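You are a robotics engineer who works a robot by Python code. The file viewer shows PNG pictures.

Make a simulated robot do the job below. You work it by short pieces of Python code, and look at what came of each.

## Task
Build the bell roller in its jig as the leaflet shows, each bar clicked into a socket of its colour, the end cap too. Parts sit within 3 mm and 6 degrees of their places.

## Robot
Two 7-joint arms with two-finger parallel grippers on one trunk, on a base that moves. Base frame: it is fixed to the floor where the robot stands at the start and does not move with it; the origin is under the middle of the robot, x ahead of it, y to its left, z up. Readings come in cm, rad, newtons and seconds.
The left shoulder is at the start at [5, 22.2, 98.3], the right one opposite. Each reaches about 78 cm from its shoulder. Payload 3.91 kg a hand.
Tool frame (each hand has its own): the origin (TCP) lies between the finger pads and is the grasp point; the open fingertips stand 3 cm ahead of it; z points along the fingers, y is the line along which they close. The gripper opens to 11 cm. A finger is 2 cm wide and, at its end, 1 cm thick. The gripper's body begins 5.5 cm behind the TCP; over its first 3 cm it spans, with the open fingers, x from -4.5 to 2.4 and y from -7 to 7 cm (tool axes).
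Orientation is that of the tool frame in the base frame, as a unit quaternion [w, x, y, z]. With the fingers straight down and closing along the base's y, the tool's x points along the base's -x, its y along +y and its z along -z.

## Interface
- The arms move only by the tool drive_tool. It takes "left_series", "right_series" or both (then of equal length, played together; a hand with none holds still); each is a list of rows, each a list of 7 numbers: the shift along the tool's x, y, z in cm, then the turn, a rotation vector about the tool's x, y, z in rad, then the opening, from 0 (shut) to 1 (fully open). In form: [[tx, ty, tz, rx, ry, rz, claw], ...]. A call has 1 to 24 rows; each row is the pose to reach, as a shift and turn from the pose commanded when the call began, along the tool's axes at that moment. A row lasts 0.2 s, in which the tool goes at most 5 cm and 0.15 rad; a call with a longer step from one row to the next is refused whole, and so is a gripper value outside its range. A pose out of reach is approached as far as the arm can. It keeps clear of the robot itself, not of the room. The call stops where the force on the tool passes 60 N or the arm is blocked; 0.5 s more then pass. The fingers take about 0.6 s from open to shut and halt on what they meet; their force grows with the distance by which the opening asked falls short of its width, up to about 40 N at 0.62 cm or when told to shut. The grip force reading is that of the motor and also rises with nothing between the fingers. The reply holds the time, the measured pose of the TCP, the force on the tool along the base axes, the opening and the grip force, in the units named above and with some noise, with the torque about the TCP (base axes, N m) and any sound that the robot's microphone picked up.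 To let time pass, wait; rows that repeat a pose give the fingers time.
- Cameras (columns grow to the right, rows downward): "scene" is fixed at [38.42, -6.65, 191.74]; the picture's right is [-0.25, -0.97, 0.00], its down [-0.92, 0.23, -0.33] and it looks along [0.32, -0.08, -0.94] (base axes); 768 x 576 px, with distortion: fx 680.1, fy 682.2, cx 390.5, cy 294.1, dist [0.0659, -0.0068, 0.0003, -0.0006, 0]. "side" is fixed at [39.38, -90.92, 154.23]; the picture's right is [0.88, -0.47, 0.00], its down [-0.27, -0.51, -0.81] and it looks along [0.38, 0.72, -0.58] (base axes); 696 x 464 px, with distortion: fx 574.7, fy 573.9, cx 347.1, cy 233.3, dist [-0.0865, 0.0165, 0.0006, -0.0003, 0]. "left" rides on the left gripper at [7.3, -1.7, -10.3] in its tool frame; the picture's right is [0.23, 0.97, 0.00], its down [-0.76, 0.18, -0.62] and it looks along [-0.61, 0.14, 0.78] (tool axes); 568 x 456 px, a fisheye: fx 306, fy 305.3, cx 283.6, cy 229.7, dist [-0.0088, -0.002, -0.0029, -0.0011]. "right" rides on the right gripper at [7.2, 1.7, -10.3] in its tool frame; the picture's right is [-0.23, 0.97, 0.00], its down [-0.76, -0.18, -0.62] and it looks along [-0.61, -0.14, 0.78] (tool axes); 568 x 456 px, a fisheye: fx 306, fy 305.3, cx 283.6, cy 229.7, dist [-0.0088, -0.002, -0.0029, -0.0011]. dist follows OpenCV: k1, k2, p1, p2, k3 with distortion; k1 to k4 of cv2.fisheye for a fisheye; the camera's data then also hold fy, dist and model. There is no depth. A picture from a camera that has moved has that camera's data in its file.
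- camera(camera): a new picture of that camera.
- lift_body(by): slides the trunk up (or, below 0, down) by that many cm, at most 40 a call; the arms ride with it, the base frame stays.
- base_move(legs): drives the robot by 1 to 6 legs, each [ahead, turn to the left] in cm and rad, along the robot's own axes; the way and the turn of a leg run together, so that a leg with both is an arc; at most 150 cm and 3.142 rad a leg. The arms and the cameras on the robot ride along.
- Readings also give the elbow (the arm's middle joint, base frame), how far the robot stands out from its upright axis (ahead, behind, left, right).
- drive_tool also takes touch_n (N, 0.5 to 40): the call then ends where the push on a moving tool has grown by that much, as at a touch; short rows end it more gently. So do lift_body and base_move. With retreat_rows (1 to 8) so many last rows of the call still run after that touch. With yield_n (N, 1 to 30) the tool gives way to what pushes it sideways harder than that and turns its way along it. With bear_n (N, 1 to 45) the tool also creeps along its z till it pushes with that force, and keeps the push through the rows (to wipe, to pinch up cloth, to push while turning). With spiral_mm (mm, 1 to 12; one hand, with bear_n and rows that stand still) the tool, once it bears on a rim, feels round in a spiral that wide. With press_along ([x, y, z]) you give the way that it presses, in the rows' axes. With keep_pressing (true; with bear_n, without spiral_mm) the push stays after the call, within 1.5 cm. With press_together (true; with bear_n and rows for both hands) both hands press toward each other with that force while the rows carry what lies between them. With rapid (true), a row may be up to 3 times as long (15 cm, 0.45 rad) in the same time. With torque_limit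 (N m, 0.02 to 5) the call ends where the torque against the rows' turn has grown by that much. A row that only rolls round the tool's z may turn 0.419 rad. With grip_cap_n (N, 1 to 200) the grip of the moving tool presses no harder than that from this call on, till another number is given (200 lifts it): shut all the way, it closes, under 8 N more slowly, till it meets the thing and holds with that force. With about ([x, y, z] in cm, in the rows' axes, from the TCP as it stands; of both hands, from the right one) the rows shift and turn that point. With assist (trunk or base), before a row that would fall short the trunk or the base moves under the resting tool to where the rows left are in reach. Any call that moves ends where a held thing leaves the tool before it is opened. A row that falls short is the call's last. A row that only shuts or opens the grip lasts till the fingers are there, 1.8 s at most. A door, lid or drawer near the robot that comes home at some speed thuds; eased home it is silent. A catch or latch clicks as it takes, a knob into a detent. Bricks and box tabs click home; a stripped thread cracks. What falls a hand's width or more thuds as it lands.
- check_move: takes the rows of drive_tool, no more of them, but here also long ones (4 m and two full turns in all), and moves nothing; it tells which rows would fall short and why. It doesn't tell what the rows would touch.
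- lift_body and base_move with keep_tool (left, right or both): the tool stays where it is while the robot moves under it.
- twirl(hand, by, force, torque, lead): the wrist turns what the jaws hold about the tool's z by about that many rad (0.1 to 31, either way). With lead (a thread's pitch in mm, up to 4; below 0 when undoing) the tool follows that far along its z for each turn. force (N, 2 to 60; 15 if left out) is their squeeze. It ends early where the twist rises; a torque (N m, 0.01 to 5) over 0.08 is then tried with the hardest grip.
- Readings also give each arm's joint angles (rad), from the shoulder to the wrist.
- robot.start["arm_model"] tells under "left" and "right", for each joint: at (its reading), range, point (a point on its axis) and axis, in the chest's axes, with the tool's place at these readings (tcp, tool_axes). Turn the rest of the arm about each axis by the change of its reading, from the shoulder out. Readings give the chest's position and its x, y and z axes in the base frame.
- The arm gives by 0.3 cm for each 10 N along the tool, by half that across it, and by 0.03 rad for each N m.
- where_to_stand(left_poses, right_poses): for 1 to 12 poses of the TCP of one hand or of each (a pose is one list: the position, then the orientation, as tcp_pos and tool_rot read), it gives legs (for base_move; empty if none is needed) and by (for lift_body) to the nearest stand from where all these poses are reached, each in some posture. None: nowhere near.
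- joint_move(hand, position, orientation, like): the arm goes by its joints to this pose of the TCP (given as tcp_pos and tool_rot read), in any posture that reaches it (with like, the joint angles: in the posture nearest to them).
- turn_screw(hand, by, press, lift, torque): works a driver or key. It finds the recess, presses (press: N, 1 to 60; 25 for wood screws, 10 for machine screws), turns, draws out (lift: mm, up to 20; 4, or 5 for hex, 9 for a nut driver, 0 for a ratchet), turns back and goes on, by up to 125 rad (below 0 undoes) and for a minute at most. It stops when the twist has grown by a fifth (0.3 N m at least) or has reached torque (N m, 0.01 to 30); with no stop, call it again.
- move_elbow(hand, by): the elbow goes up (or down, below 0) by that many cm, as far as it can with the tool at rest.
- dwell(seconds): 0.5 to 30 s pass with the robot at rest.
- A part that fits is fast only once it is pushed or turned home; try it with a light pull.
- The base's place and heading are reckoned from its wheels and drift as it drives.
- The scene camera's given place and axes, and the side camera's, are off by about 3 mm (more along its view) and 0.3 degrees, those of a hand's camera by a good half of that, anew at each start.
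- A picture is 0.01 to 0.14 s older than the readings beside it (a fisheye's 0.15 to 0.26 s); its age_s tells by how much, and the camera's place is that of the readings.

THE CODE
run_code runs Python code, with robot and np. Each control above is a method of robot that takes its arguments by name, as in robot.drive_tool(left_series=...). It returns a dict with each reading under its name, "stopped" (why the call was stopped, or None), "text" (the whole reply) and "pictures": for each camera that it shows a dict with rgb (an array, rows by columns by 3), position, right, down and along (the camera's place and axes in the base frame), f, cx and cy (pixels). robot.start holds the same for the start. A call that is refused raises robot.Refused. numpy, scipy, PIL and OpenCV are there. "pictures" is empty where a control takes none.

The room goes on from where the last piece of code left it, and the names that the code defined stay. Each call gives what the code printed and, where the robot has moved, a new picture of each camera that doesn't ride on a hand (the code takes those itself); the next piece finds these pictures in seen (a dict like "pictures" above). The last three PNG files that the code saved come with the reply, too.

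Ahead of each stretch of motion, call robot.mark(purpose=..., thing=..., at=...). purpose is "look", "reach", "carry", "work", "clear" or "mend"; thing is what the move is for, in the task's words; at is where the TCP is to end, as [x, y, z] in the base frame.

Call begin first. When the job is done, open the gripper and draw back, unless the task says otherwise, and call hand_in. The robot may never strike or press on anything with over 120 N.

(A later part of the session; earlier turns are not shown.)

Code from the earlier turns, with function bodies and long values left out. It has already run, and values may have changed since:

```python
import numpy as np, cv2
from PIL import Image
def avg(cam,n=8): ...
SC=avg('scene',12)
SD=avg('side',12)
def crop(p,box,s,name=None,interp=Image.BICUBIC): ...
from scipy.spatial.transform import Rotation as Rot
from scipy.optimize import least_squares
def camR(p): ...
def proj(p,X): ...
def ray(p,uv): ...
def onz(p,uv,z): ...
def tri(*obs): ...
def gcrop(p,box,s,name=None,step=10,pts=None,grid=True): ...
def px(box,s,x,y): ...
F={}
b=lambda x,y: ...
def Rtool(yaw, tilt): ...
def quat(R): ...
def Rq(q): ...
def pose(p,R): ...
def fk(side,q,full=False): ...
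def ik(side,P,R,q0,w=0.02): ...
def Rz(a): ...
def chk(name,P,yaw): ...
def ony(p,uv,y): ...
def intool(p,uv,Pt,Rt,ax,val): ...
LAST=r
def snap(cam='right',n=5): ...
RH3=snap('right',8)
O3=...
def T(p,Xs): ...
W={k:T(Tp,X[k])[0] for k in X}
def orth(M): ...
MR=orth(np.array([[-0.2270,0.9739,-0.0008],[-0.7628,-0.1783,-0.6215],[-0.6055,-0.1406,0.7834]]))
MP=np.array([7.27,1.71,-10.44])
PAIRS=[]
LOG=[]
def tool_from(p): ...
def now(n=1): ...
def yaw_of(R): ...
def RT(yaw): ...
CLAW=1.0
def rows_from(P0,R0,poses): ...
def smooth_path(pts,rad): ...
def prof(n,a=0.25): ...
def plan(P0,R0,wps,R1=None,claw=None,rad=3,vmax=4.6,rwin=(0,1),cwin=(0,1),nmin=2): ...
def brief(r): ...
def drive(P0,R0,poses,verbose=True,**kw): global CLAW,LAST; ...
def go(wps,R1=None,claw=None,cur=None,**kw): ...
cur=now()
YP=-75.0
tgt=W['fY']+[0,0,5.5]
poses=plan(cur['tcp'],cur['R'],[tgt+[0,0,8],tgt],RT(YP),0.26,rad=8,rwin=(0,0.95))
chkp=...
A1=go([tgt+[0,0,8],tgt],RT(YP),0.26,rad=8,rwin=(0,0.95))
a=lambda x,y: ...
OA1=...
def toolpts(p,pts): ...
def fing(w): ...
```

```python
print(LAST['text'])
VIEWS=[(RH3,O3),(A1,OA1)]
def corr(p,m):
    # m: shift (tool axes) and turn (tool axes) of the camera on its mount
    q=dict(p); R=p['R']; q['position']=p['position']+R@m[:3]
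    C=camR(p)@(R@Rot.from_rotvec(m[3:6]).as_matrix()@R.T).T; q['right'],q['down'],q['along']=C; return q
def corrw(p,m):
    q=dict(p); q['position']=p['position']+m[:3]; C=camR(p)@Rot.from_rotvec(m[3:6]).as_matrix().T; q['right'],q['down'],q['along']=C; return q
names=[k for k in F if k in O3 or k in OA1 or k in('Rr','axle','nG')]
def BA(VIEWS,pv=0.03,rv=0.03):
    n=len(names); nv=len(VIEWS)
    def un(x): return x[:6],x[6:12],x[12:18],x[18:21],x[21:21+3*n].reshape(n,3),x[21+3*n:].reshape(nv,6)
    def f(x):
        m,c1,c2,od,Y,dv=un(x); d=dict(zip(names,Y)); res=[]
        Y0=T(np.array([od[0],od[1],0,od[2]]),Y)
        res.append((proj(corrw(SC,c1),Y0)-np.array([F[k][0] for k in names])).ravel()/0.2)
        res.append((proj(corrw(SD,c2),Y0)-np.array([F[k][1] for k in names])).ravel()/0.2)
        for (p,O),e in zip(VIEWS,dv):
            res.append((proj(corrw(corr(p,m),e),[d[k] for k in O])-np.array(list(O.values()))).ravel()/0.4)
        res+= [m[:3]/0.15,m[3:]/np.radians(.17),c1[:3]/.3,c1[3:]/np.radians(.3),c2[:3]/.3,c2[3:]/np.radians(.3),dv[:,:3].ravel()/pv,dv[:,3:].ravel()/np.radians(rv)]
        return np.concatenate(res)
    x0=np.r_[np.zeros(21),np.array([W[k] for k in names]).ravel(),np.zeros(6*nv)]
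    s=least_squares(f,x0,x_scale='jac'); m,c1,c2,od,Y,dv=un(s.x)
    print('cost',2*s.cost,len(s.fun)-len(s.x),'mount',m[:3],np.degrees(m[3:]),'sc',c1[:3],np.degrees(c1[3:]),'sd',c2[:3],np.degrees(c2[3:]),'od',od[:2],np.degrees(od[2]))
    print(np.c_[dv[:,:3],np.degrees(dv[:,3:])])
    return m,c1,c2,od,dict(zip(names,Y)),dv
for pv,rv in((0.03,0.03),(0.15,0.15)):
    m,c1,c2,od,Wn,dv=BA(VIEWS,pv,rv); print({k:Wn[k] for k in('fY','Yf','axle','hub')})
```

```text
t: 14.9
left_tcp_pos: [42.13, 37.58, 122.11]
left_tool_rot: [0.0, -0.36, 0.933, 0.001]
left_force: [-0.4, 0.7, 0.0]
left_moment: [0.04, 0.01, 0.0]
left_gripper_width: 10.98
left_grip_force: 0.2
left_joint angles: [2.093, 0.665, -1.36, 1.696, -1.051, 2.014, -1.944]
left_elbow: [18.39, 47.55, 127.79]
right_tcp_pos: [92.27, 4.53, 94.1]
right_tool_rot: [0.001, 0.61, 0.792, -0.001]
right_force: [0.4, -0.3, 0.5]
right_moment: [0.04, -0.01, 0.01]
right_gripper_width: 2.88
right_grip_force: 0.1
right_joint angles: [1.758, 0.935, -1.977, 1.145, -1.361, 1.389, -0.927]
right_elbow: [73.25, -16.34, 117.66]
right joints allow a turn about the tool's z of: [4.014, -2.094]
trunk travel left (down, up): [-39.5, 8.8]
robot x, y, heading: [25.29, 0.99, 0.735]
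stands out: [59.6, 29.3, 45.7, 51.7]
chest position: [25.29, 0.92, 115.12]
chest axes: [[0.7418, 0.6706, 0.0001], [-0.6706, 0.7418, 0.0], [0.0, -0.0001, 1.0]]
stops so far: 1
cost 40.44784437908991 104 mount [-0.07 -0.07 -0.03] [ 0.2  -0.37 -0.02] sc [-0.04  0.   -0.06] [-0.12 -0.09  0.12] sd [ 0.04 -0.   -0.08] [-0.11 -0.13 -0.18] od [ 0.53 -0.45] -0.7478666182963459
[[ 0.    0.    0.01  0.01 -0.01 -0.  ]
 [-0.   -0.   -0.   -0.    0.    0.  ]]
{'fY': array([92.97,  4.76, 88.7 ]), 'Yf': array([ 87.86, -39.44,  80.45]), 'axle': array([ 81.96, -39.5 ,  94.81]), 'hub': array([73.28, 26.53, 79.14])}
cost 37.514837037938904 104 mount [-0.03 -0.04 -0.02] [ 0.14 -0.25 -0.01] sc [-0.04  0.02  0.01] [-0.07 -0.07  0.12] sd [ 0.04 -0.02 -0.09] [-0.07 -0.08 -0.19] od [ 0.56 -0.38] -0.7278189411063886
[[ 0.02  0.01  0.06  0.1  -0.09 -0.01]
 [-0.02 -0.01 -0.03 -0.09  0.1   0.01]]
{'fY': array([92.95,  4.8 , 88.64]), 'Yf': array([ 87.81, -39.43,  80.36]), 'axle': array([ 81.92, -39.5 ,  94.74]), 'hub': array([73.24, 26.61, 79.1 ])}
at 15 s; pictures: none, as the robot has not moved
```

```python
m,c1,c2,od,Wn,dv=BA(VIEWS,0.05,0.05); MC=m
def Tinv(od,Y): return (np.atleast_2d(Y)-[85,-10,0]-[od[0],od[1],0])@Rz(od[2])+[85,-10,0]
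def refresh():
    global W,SCc,SDc
    SCc,SDc=corrw(SC,c1),corrw(SD,c2)
    W={k:Tinv(od,tri((SCc,F[k][0]),(SDc,F[k][1]))[0])[0] for k in F}; W.update(Wn)
refresh()
def goclose(tgt,cur,R=None,claw=0.0,**kw):
    poses=plan(cur['tcp'],cur['R'],[tgt],cur['R'] if R is None else R,vmax=2.0,nmin=3)
    poses.append((poses[-1][0],poses[-1][1],claw))
    r=drive(cur['tcp'],cur['R'],poses,**kw); p=now(5)
    PAIRS.append((np.array(r['right_tcp_pos']),Rq(r['right_tool_rot']),p['position'],camR(p),r['right_gripper_width']))
    print('   at',p['tcp'],'err',p['tcp']-tgt,'rot err deg',np.degrees(Rot.from_matrix(p['R']@poses[-1][1].T).as_rotvec())); return p
g=onz(corr(A1,MC),OA1['fY'],W['fY'][2]); print(g,W['fY'])
G1=goclose(g+[0,0,-0.4],A1,RT(YP))
gcrop(G1,(170,40,400,300),5,'a.png',step=10,pts=toolpts(corr(G1,MC),fing(LAST['right_gripper_width'])+[[0,0,z] for z in range(0,10)]))
```

```text
cost 40.06590084439204 104 mount [-0.07 -0.07 -0.03] [ 0.19 -0.35 -0.02] sc [-0.04  0.01 -0.05] [-0.11 -0.09  0.12] sd [ 0.04 -0.01 -0.08] [-0.1  -0.13 -0.18] od [ 0.55 -0.43] -0.7457300076499533
[[ 0.01  0.    0.02  0.02 -0.02 -0.01]
 [-0.01 -0.   -0.01 -0.01  0.01  0.01]]
[92.99  4.75 88.68] [92.97  4.76 88.68]
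5 rows: t: 16.6 | right_tcp_pos: [92.85, 4.94, 88.35] | right_force: [0.0, -0.3, -0.6] | right_moment: [0.0, -0.02, -0.01] | right_gripper_width: 1.08 | right_grip_force: 39.8 | right_joint angles: [1.621, 0.892, -1.97, 1.065, -1.358, 1.271, -0.97] | right joints allow a turn about the tool's z of: [4.014, -1.92]
   at [92.75  4.87 88.41] err [-0.24  0.12  0.13] rot err deg [0.21 0.09 0.32]
at 17 s; pictures: scene, side, a.png
```

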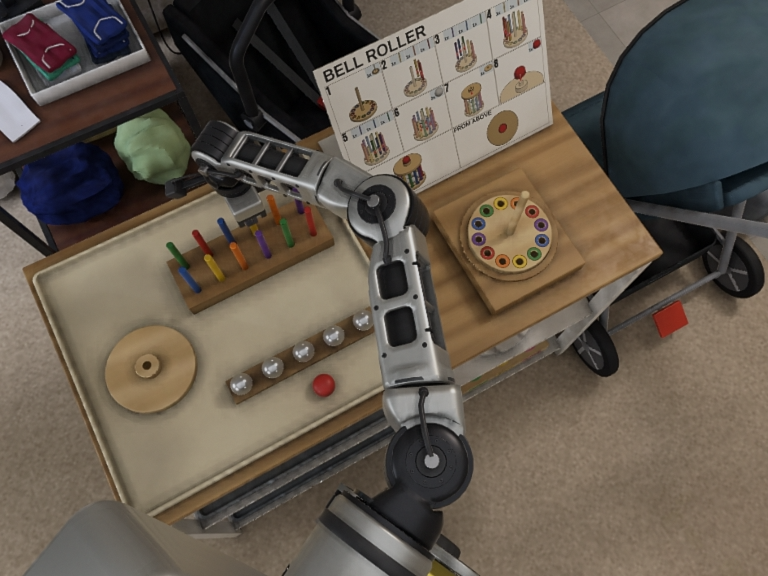

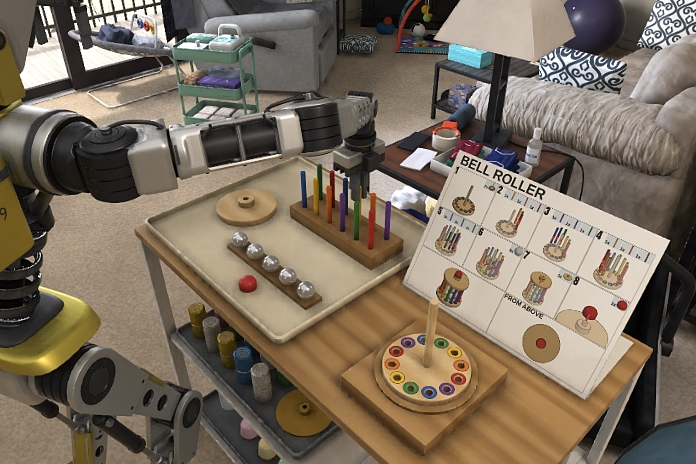

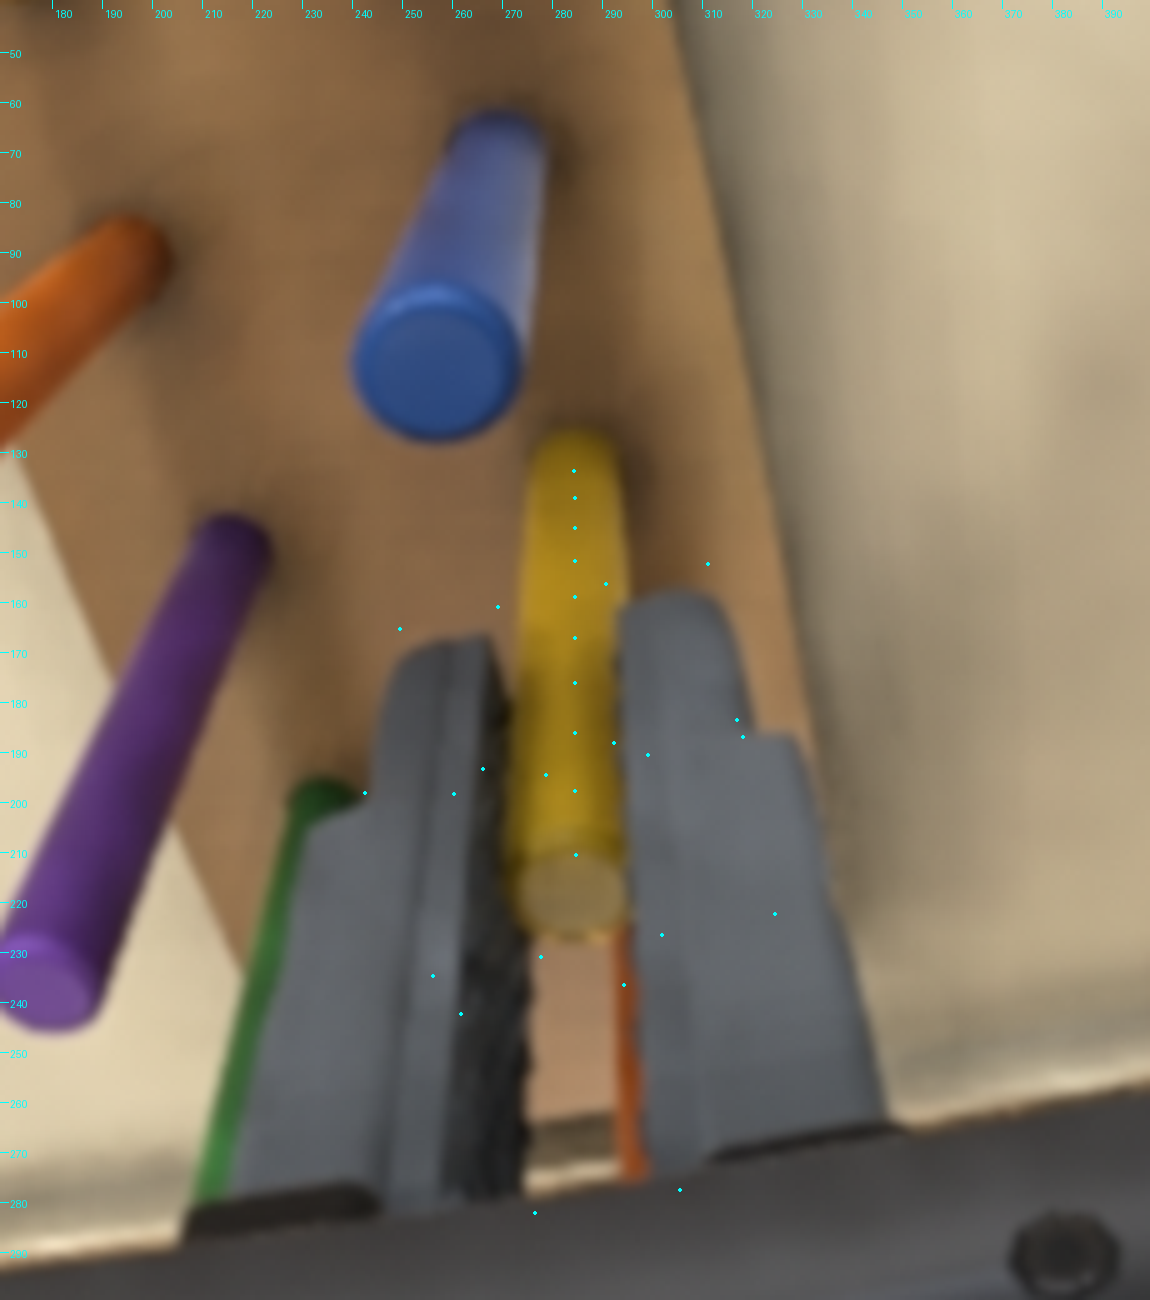

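```python
gcrop(G1,(0,0,568,330),2.6,'b.png',step=20,pts=proj(corr(G1,MC),[W[k] for k in W]))
S=W['Yf']
robot.mark(purpose="carry",thing="yellow bar",at=[float(S[0]),float(S[1]),91.0])
p0=G1['tcp']
H1=go([[p0[0],p0[1],103.2],[S[0],S[1],103.2],[S[0],S[1],94.5]],RT(-90),cur=G1,rad=4,rwin=(0.2,0.9))
gcrop(H1,(0,0,568,330),2.6,'a.png',step=20,pts=proj(corr(H1,MC),[W[k] for k in W]))
```

```text
18 rows: t: 20.7 | right_tcp_pos: [87.81, -39.33, 94.37] | right_force: [-0.4, -0.2, -0.5] | right_moment: [0.02, -0.02, 0.0] | right_gripper_width: 1.08 | right_grip_force: 40.0 | right_joint angles: [2.192, 1.878, -1.944, 1.122, -1.833, 1.696, -1.569] | right joints allow a turn about the tool's z of: [4.712, -1.396]
   at [ 87.79 -39.52  94.38] err [-0.07 -0.07 -0.12] rot err deg [-0.3   0.16 -0.26]
at 21 s; pictures: scene, side, b.png, a.png
```

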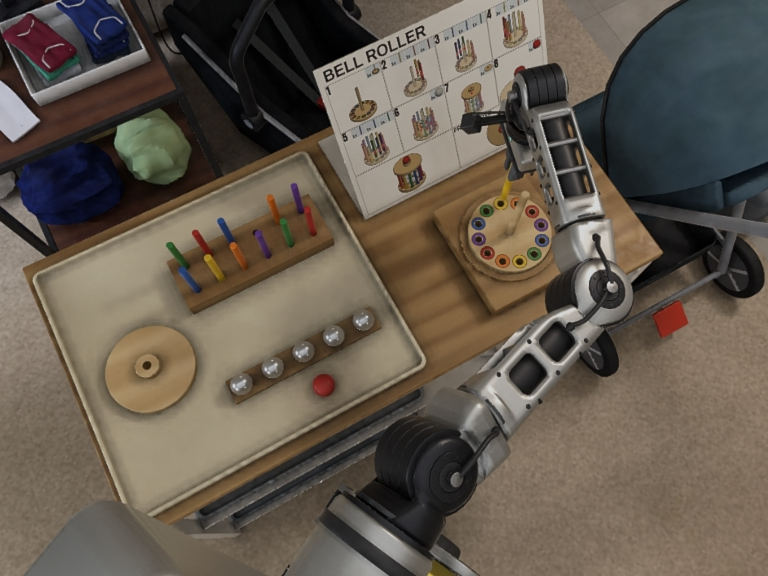

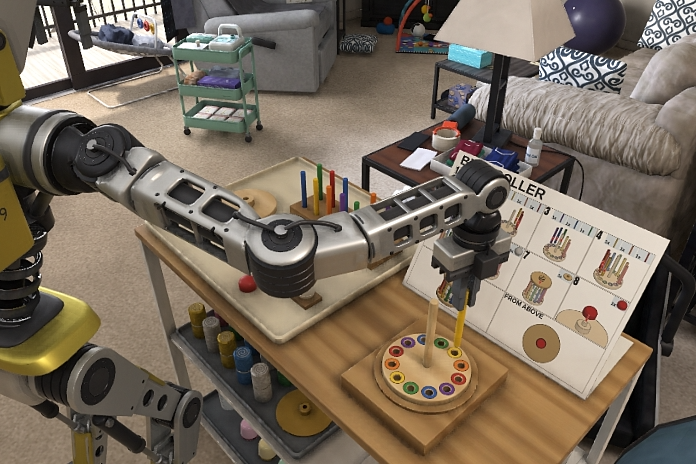

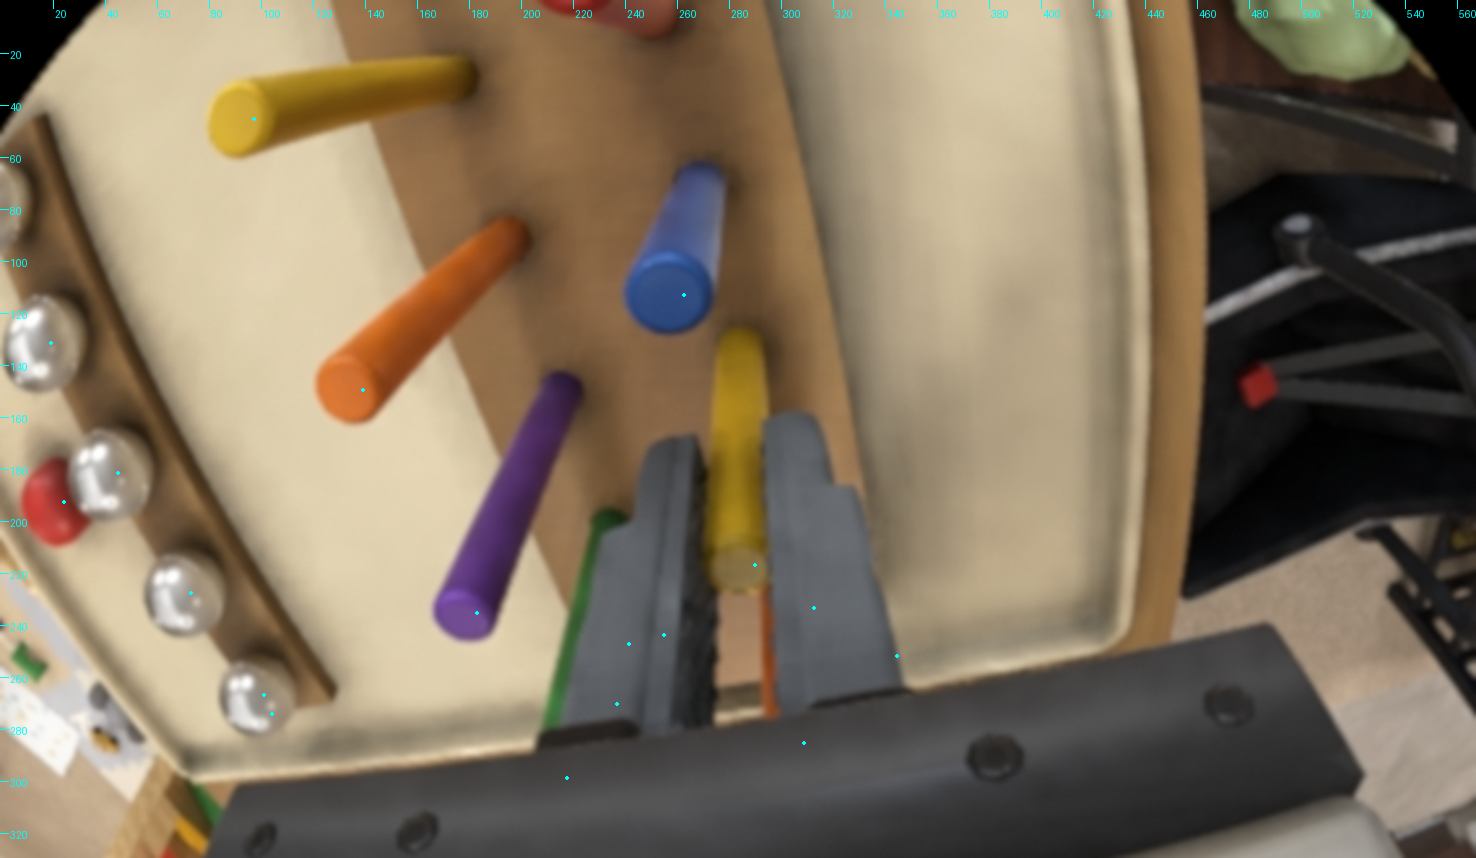

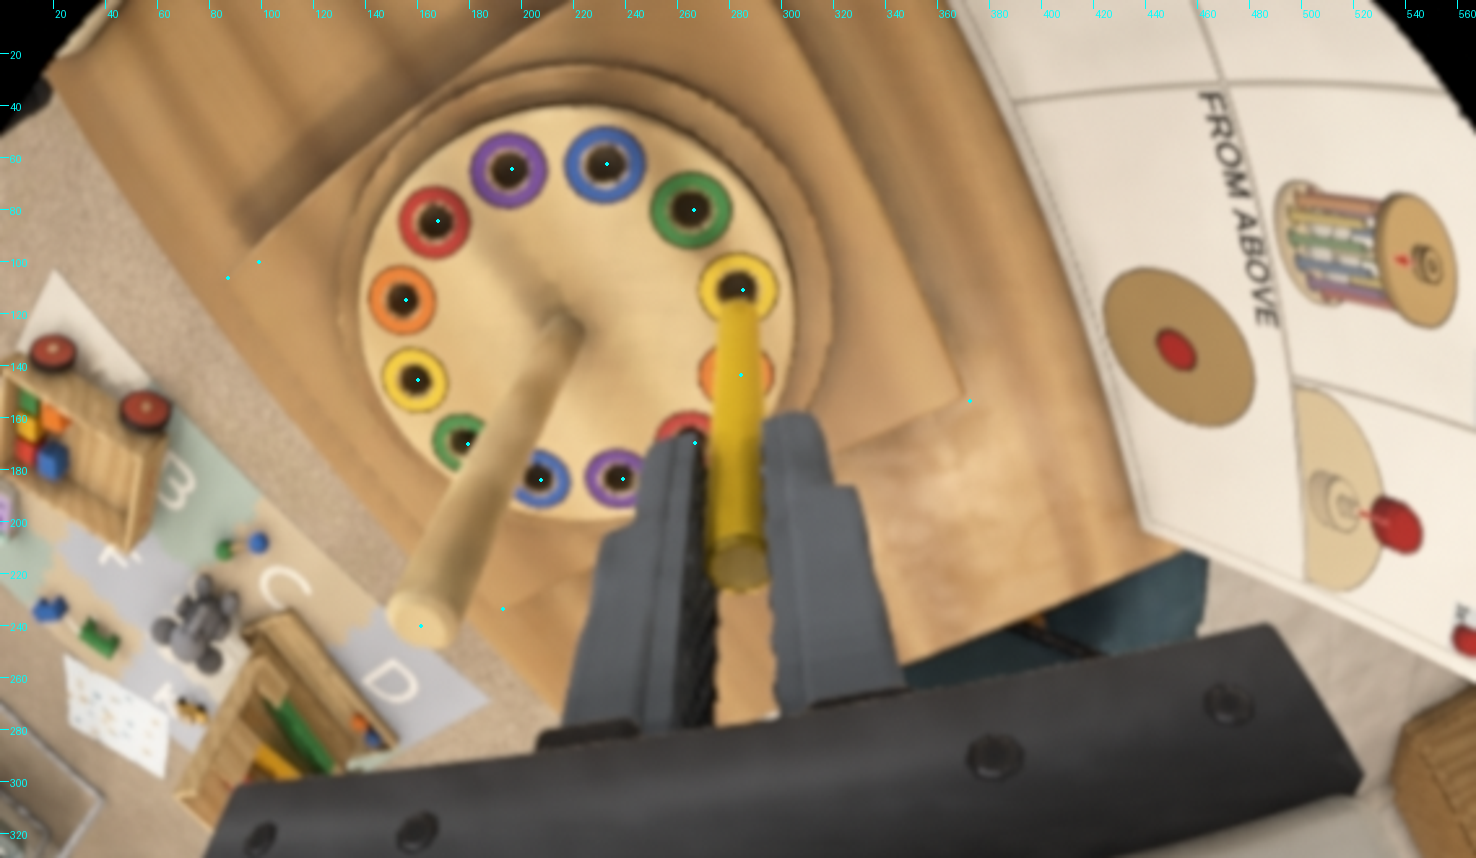

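```python
from scipy.ndimage import map_coordinates, gaussian_filter
SOCK=['Yf','Of','Rr','Pr','Br','Gr','Yn','On','Rl','Pl','Bl','Gl']
Sx=np.array([W[k] for k in SOCK]); CEN=Sx.mean(0); ang=np.unwrap(np.arctan2(Sx[:,1]-CEN[1],Sx[:,0]-CEN[0])); 
RAD=np.hypot(*(Sx-CEN)[:,:2].T).mean(); PH=(ang+np.arange(12)*np.pi/6).mean(); print(CEN,RAD,np.degrees(PH),Sx[:,2])
RING={k:CEN+RAD*np.array([np.cos(PH-i*np.pi/6),np.sin(PH-i*np.pi/6),0]) for i,k in enumerate(SOCK)}
def samp(img,uv):
    return np.stack([map_coordinates(img[...,c],[uv[...,1],uv[...,0]],order=3,mode='nearest',prefilter=False) for c in range(3)],-1)
def rect(p,c,half,res=0.02):
    g=np.arange(-half,half+1e-9,res); xx,yy=np.meshgrid(-g,-g,indexing='ij')
    Pw=np.stack([c[0]+xx,c[1]+yy,np.full_like(xx,c[2])],-1); uv=proj(p,Pw.reshape(-1,3)).reshape(*xx.shape,2)
    return samp(p['rgb'],uv)
im=rect(corr(H1,MC),CEN,8,0.016); Image.fromarray(im.clip(0,255).astype(np.uint8)).save('a.png')
S1=snap('scene',6); D1=snap('side',6)
def own(p,c): 
    q=corrw(p,c); Rr=Rz(od[2]); q['position']=Tinv(od,q['position'])[0]; q['right'],q['down'],q['along']=camR(q)@Rr; return q
S1o,D1o=own(S1,c1),own(D1,c2)
ax=[H1['tcp']+H1['R']@[0,0,z] for z in range(3,14)]
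im1=gcrop(S1o,(480,165,530,225),14,pts=proj(S1o,ax+list(RING.values()))); im2=gcrop(D1o,(435,295,485,370),12,pts=proj(D1o,ax+list(RING.values())))
Wd=Image.new('RGB',(1300,900)); Wd.paste(im1,(0,0)); Wd.paste(im2,(700,0)); Wd.save('b.png')
gcrop(H1,(255,85,315,235),8,'c.png',pts=proj(corr(H1,MC),ax))
```

```text
[ 82.06 -39.47  80.4 ] 5.797240861730027 0.28818775293854326 [80.43 80.41 80.42 80.4  80.42 80.4  80.38 80.37 80.36 80.39 80.44 80.43]
at 21 s; pictures: a.png, b.png, c.png
```

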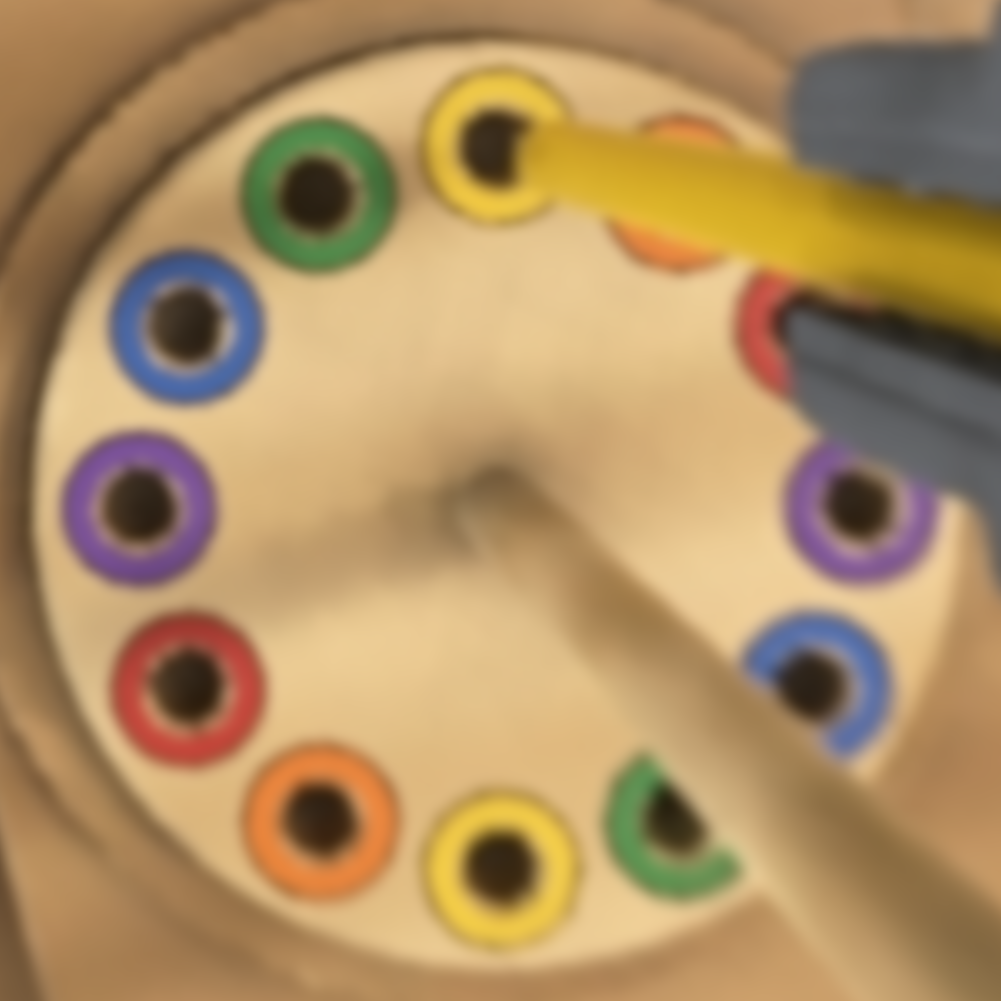

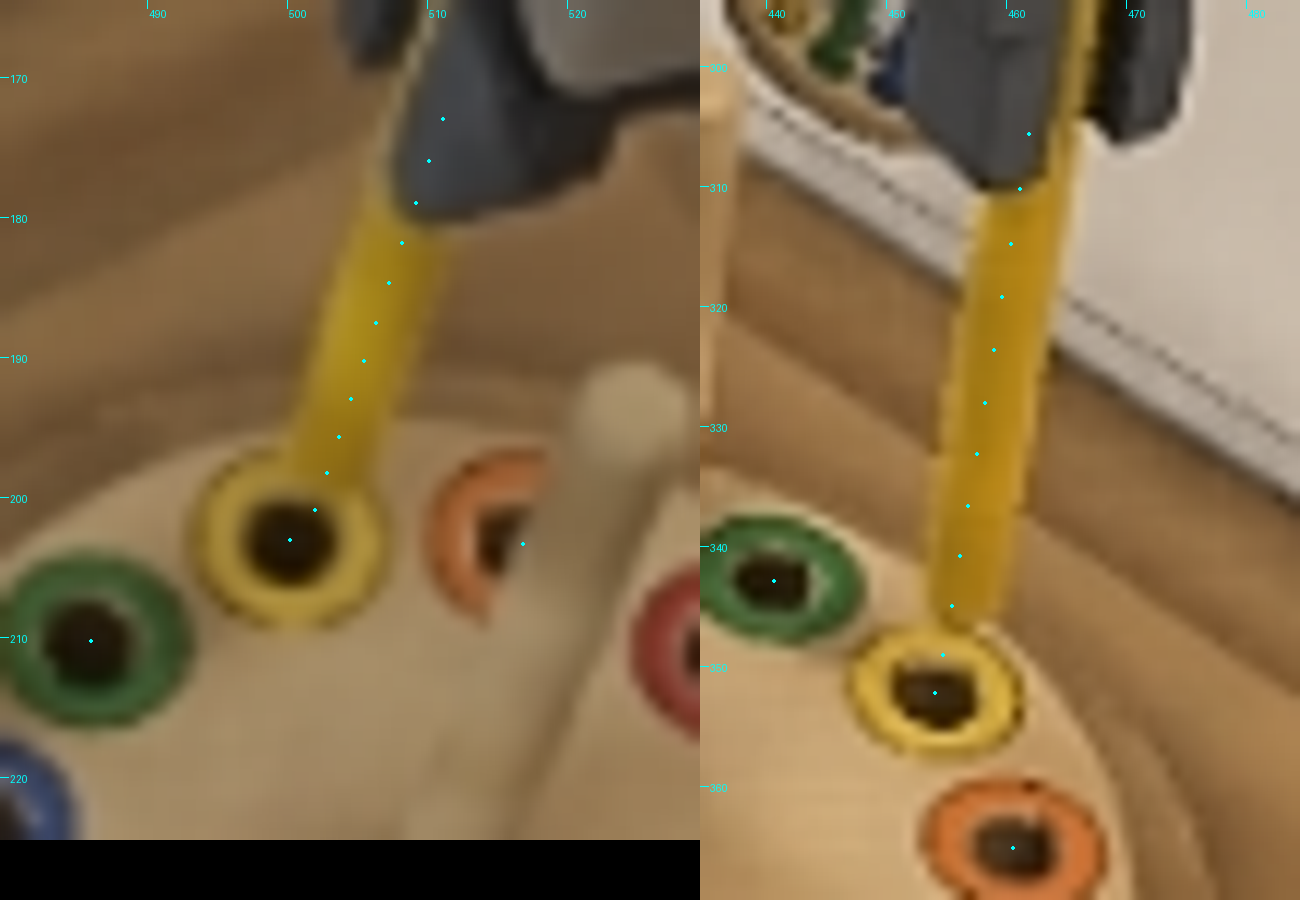

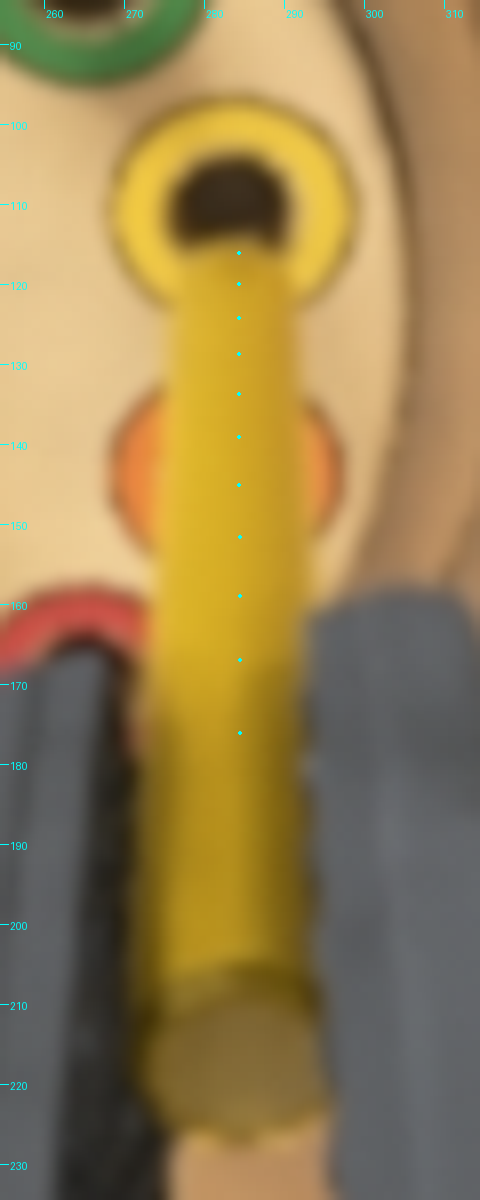

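```python
COL={}
def chroma(c): c=np.asarray(c,float); return c/np.maximum(c.sum(-1,keepdims=True),1)
_p=corr(H1,MC)
for k,s in dict(Y='Yn',O='On',R='Rl',P='Pl',B='Bl',G='Gl').items():
    a_=np.linspace(0,2*np.pi,24); pts=RING[s]+1.0*np.c_[np.cos(a_),np.sin(a_),0*a_]; COL[k]=np.median(samp(_p['rgb'],proj(_p,pts)),0)
WOOD=np.median(samp(_p['rgb'],proj(_p,CEN+3.8*np.c_[np.cos(a_),np.sin(a_),0*a_])),0); print(COL,WOOD)
def ring_edges(p,skip=()):
    out=[]; rr=np.linspace(0.95,1.52,30); aa=np.arange(40)*2*np.pi/40
    for k in SOCK:
        if k in skip: continue
        d=np.c_[np.cos(aa),np.sin(aa),0*aa]; Pw=RING[k]+d[:,None,:]*rr[None,:,None]
        uv=proj(p,Pw.reshape(-1,3)).reshape(40,30,2); c=samp(p['rgb'],uv)
        for j in range(40):
            if uv[j,:,1].min()<2 or uv[j,:,0].min()<2 or uv[j,:,0].max()>p['rgb'].shape[1]-3: continue
            ci,co=c[j,:4].mean(0),c[j,-3:].mean(0)
            if np.linalg.norm(chroma(ci)-chroma(COL[k[0]]))>0.06 or np.linalg.norm(chroma(co)-chroma(WOOD))>0.04 or co.sum()<0.5*WOOD.sum(): continue
            ch=2 if k[0] in 'YO' else (1 if k[0] in 'RP' else 0)
            f=(c[j,:,ch]-ci[ch])/(co[ch]-ci[ch]+1e-6)
            if co[ch]-ci[ch]<22: continue
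            i=np.nonzero((f[:-1]<.5)&(f[1:]>=.5))[0]
            if len(i)!=1: continue
            i=i[0]; t=(.5-f[i])/(f[i+1]-f[i]); out.append((SOCK.index(k),*(uv[j,i]*(1-t)+uv[j,i+1]*t)))
    return np.array(out)
def ring_fit(p,sr=0.15,verbose=True,skip=(),it=3):
    e=np.zeros(6); Cs=np.array([RING[k] for k in SOCK])
    for _ in range(it):
        E=ring_edges(corrw(p,e),skip); idx=E[:,0].astype(int)
        def f(x):
            q=corrw(p,x[:6]); Y=onz(q,E[:,1:],CEN[2])
            return np.r_[(np.linalg.norm((Y-Cs[idx])[:,:2],axis=1)-x[6:][idx%6])/0.04,x[:3]/0.3,x[3:6]/np.radians(sr),(x[6:]-1.28)/0.03]
        s=least_squares(f,np.r_[e,[1.28]*6],loss='soft_l1',x_scale='jac'); e=s.x[:6]
    if verbose: print('   ring: n',len(E),np.bincount(idx,minlength=12),'rms %.3f'%(0.04*np.sqrt(np.mean(s.fun[:len(E)]**2))),'d',e[:3],np.degrees(e[3:]))
    return corrw(p,e)
H1c=ring_fit(corr(H1,MC)); H1f=ring_fit(corr(H1,MC),sr=3)
S1c=ring_fit(S1o,0.02); D1c=ring_fit(D1o,0.02)
def bar_sides(p,A,B,ts,r=0.6,col=None):
    # silhouette sides of a bar with axis A->B ; returns rays' image points
    out=[]
    for t in ts:
        Q=A+(B-A)*t; n=np.cross(B-A,Q-p['position']); n/=np.linalg.norm(n)
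        pair=[]
        for sg in(-1,1):
            ss=np.linspace(0.25,1.0,40); uv=proj(p,Q+sg*ss[:,None]*n); c=samp(p['rgb'],uv)
            g=np.linalg.norm(np.gradient(gaussian_filter(c,(1.5,0)),axis=0),axis=1); i=np.argmax(g[3:-3])+3
            w=np.clip(g-0.6*g[i],0,None)*(abs(np.arange(40)-i)<8); pair.append((sg*(w@ss)/w.sum(),g[i]))
        out.append((t,(pair[0][0]+pair[1][0])/2,pair[1][0]-pair[0][0],min(pair[0][1],pair[1][1]),*n))
    return np.array(out)
A=np.r_[RING['Yf'][:2],91.0]; B=np.r_[RING['Yf'][:2],83.0]
for nm,p,ts in(('hand',H1c,np.linspace(.15,.85,8)),('scene',S1c,np.linspace(.5,.9,5)),('side',D1c,np.linspace(.3,.9,7))):
    print(nm); print(bar_sides(p,A,B,ts))
```

```text
{'Y': array([235.48, 196.07,  72.34]), 'O': array([227.83, 130.79,  62.17]), 'R': array([186.43,  71.21,  58.93]), 'P': array([120.48,  82.98, 138.53]), 'B': array([ 77.15, 103.04, 159.2 ]), 'G': array([ 85.28, 126.8 ,  69.65])} [228.54 196.44 142.42]
   ring: n 373 [34 15 10 27 25 22 40 40 40 40 40 40] rms 0.010 d [0.06 0.04 0.09] [-0.   -0.14  0.12]
   ring: n 373 [34 15 10 27 25 22 40 40 40 40 40 40] rms 0.010 d [0.03 0.05 0.1 ] [-0.02 -0.22  0.14]
   ring: n 330 [20  7 28 38  0 40 40 40 40 38  0 39] rms 0.018 d [ 0.04 -0.03 -0.07] [0.   0.   0.01]
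   ring: n 360 [17 24 36 39 37 40 28 23 37 35  6 38] rms 0.020 d [ 0.03  0.04 -0.04] [ 0.    0.02 -0.02]
hand
[[ 0.15  0.03  1.11  5.81 -0.97  0.23  0.  ]
 [ 0.25 -0.12  1.44  7.3  -0.97  0.23  0.  ]
 [ 0.35  0.05  1.65  9.53 -0.97  0.23  0.  ]
 [ 0.45  0.03  1.81 11.1  -0.97  0.23  0.  ]
 [ 0.55  0.04  1.8   8.64 -0.97  0.23  0.  ]
 [ 0.65  0.04  1.52  6.34 -0.97  0.23  0.  ]
 [ 0.75 -0.01  1.11  5.82 -0.97  0.23  0.  ]
 [ 0.85 -0.01  1.12  5.39 -0.97  0.23  0.  ]]
scene
[[ 0.5   0.12  1.23  1.88 -0.55 -0.84 -0.  ]
 [ 0.6   0.13  1.24  2.57 -0.55 -0.84 -0.  ]
 [ 0.7   0.13  1.16  2.27 -0.55 -0.84 -0.  ]
 [ 0.8   0.12  1.15  2.22 -0.55 -0.84 -0.  ]
 [ 0.9   0.1   1.08  2.44 -0.55 -0.84 -0.  ]]
side
[[ 0.3   0.09  1.18  4.96  0.73 -0.68  0.  ]
 [ 0.4   0.06  1.25  3.01  0.73 -0.68  0.  ]
 [ 0.5   0.08  1.27  3.29  0.73 -0.68  0.  ]
 [ 0.6   0.06  1.32  4.41  0.73 -0.68  0.  ]
 [ 0.7   0.1   1.24  3.78  0.73 -0.68  0.  ]
 [ 0.8   0.19  1.1   2.18  0.73 -0.68  0.  ]
 [ 0.9   0.18  1.06  2.05  0.73 -0.68  0.  ]]
at 21 s; pictures: none, as the robot has not moved
```

```python
axy=RING['Yf'][:2]+[-0.01,-0.14]
def hit_axis(p,uv,axy):
    v=ray(p,uv)[0]; t=((axy-p['position'][:2])@v[:2])/(v[:2]@v[:2]); Y=p['position']+t*v; return Y[2],np.degrees(np.arccos(-v[2]))
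for p,uv in((H1c,(283.3,114.0)),(S1c,px((480,165),14,325,492)),(D1c,px((435,295),12,960-700,630))):
    z,a_=hit_axis(p,uv,axy); s_,c_=np.sin(np.radians(a_)),np.cos(np.radians(a_))
    print(z,a_,[z+((0.6-f)*c_-f*s_+f)/s_ for f in (0,0.15,0.3)])
print('top',hit_axis(H1c,(283.6,216.6),axy))
def tool_of(pc):
    Rm=Rot.from_rotvec(MC[3:]).as_matrix(); R=orth(camR(pc).T@(MR@Rm.T)); return pc['position']-R@(MP+MC[:3]),R
print(tool_of(H1c), RING['Yf'])
```

```text
80.77223512981655 17.37328385977252 [np.float64(82.68997065848762), np.float64(82.56288809499083), np.float64(82.43580553149403)]
81.76538184390823 28.554186891743804 [np.float64(82.86795642710823), np.float64(82.75612708861418), np.float64(82.64429775012013)]
81.85809199753147 44.21462389607564 [np.float64(82.47477054023064), np.float64(82.38570152418326), np.float64(82.29663250813589)]
top (np.float64(94.75519854797359), np.float64(36.656757783655316))
(array([ 87.89, -39.48,  94.47]), array([[ 0.  ,  1.  , -0.  ],
       [ 1.  , -0.  , -0.01],
       [-0.01, -0.  , -1.  ]])) [ 87.86 -39.44  80.4 ]
at 21 s; pictures: none, as the robot has not moved
```

```python
robot.mark(purpose="work",thing="yellow bar",at=[87.9,-39.35,91.0])
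def rel(ds,R,claw=None,**kw):
    c=CLAW if claw is None else claw; cs=c if np.ndim(c) else [c]*len(ds)
    return drive(np.zeros(3),R,[(np.array(d,float),R,ci) for d,ci in zip(ds,cs)],**kw)
d=np.array([0.01,0.14])
r=rel([[*d,-0.8],[*d,-1.6],[*d,-2.1],[*d,-2.5],[*d,-2.9],[*d,-3.3],[*d,-3.7],[*d,-4.1]],H1['R'],touch_n=6)
I1=now(5); I1c=ring_fit(corr(I1,MC)); print(tool_of(I1c)[0])
gcrop(I1,(130,20,400,260),4,'a.png')
```

```text
8 rows: t: 22.6 | right_tcp_pos: [87.88, -39.2, 92.11] | right_force: [-0.8, -0.6, 0.1] | right_moment: [0.01, 0.12, -0.02] | right_gripper_width: 1.08 | right_grip_force: 39.7 | right_joint angles: [2.175, 1.876, -2.019, 1.11, -1.787, 1.618, -1.562] | right joints allow a turn about the tool's z of: [4.538, -1.396] | stopped in row 6 (right hand): the force on the tool changed by as much as was asked; the commanded pose now lies on the row's line, as far along as the tool got
   ring: n 355 [33 12  0 23 24 23 40 40 40 40 40 40] rms 0.011 d [ 0.05 -0.01 -0.01] [ 0.03 -0.16  0.25]
[ 87.98 -39.29  92.1 ]
at 23 s; pictures: scene, side, a.png
```

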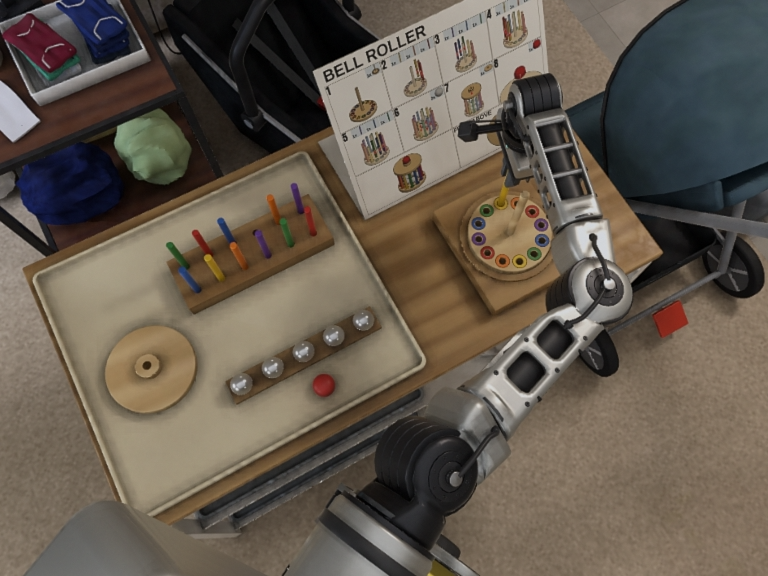

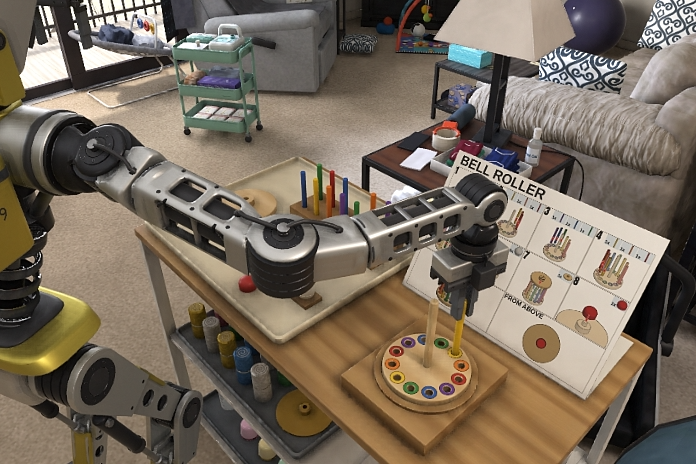

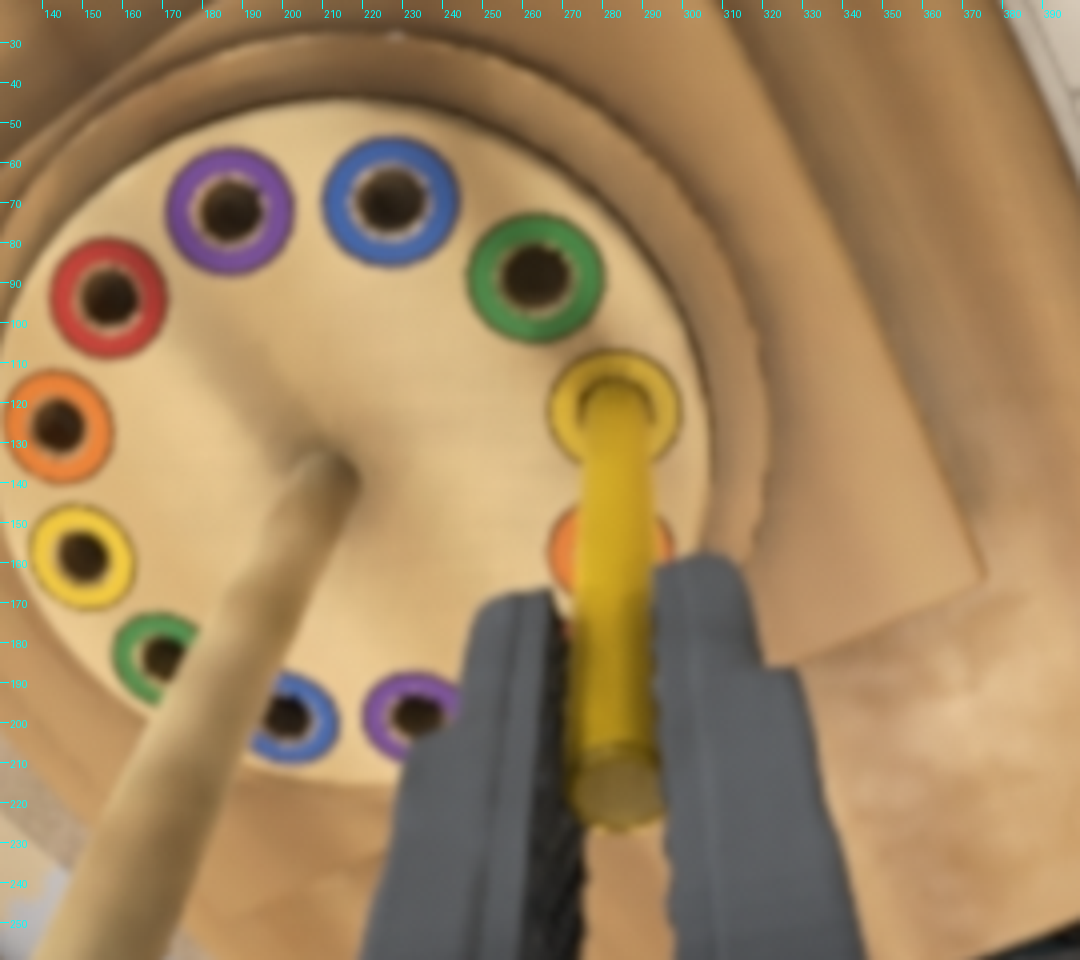

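```python
r=rel([[-0.08,-0.06,0]]*7,I1['R'],bear_n=18)
I2=now(5); I2c=ring_fit(corr(I2,MC)); print(tool_of(I2c)[0])
gcrop(I2,(130,20,400,260),4,'a.png')
```

```text
7 rows: t: 24.1 | right_tcp_pos: [87.75, -39.05, 91.02] | right_force: [-1.8, -2.8, 17.6] | right_mean force: [-0.95, -2.27, 13.1] | right_moment: [-0.11, 0.27, -0.01] | right_gripper_width: 1.08 | right_grip_force: 39.5 | right_joint angles: [2.168, 1.878, -2.056, 1.101, -1.761, 1.571, -1.567] | right joints allow a turn about the tool's z of: [4.538, -1.396] | heard: snap
   ring: n 349 [33  6  0 22 24 24 40 40 40 40 40 40] rms 0.008 d [ 0.09  0.04 -0.07] [-0.13 -0.27  0.1 ]
[ 87.89 -39.3   91.11]
at 24 s; pictures: scene, side, a.png
```

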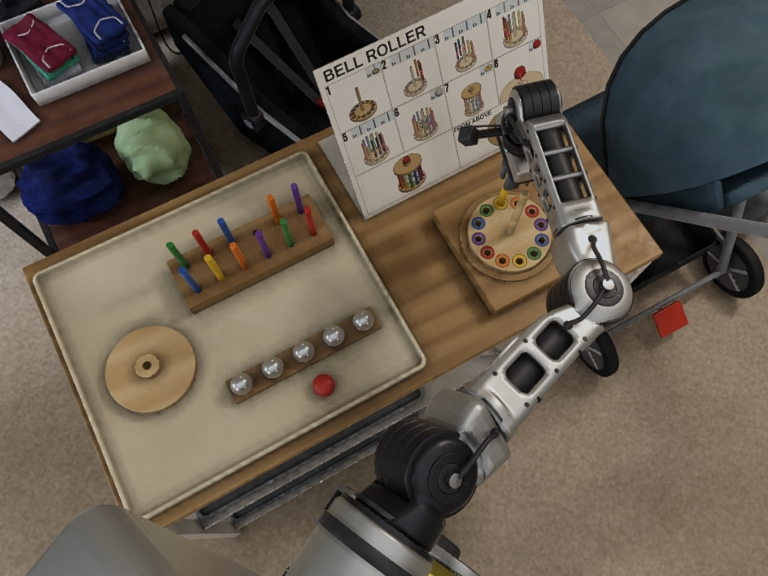

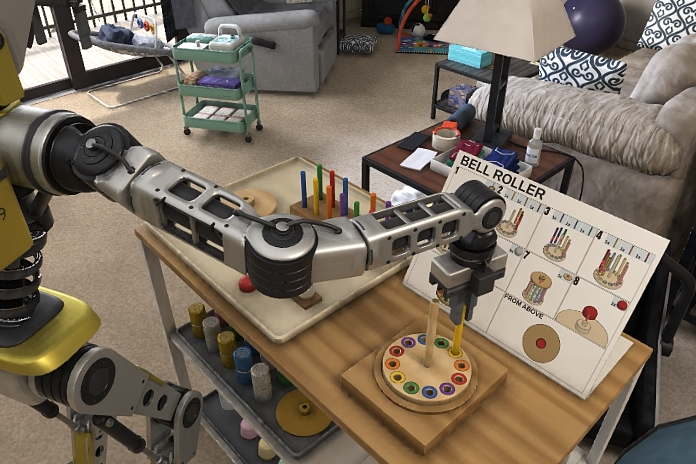

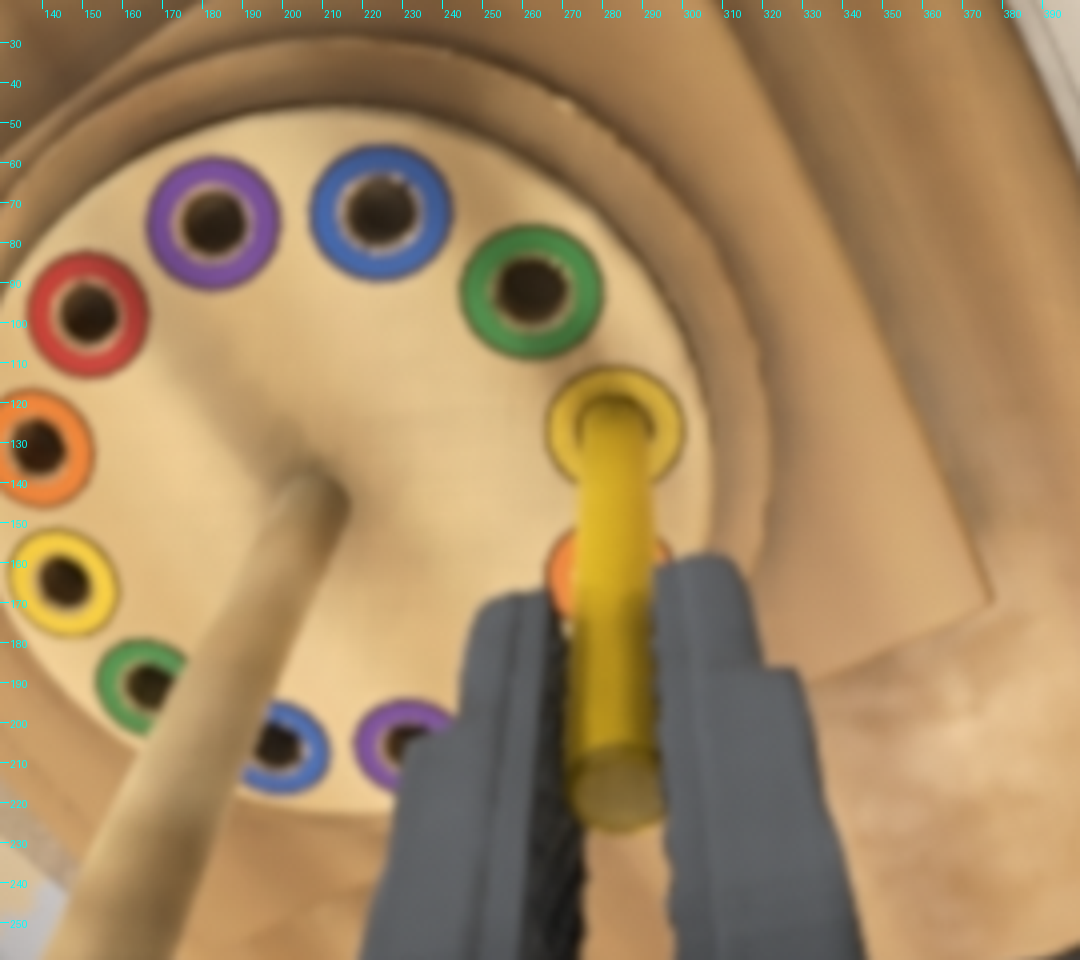

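```python
r=robot.dwell(seconds=0.5); print(brief(r)); print(r.keys())
fz=r['right_mean force'][2] if 'right_mean force' in r else r['right_force'][2]
up=max(fz,0)*0.03+0.12
r=rel([[0,0,up*.6],[0,0,up],[0,0,up],[0,0,up]],I2['R'])
I3=now(5); I3c=ring_fit(corr(I3,MC)); print(tool_of(I3c)[0])
```

```text
t: 24.9 | right_tcp_pos: [87.75, -39.05, 90.98] | right_force: [-2.1, -1.9, 20.4] | right_mean force: [-2.0, -1.95, 17.8] | right_moment: [-0.1, 0.25, 0.02] | right_gripper_width: 1.08 | right_grip_force: 40.0 | right_joint angles: [2.168, 1.878, -2.054, 1.101, -1.761, 1.571, -1.569]
dict_keys(['stopped', 'text', 't', 'left_tcp_pos', 'left_tool_rot', 'left_force', 'left_mean force', 'left_moment', 'left_gripper_width', 'left_grip_force', 'left_joint angles', 'left_elbow', 'right_tcp_pos', 'right_tool_rot', 'right_force', 'right_mean force', 'right_moment', 'right_gripper_width', 'right_grip_force', 'right_joint angles', 'right_elbow', 'trunk travel left (down, up)', 'robot x, y, heading', 'stands out', 'chest position', 'chest axes', 'stops so far', 'pictures'])
4 rows: t: 25.8 | right_tcp_pos: [87.77, -39.26, 91.2] | right_force: [-0.1, 1.4, 2.6] | right_mean force: [-0.21, 1.21, 1.47] | right_moment: [0.15, 0.04, -0.01] | right_gripper_width: 1.08 | right_grip_force: 39.6 | right_joint angles: [2.161, 1.885, -2.04, 1.108, -1.761, 1.574, -1.567] | right joints allow a turn about the tool's z of: [4.538, -1.396]
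   ring: n 349 [33  6  0 22 24 24 40 40 40 40 40 40] rms 0.009 d [ 0.14 -0.16  0.01] [-0.05 -0.09  0.12]
[ 87.89 -39.37  91.08]
at 26 s; pictures: scene, side
```

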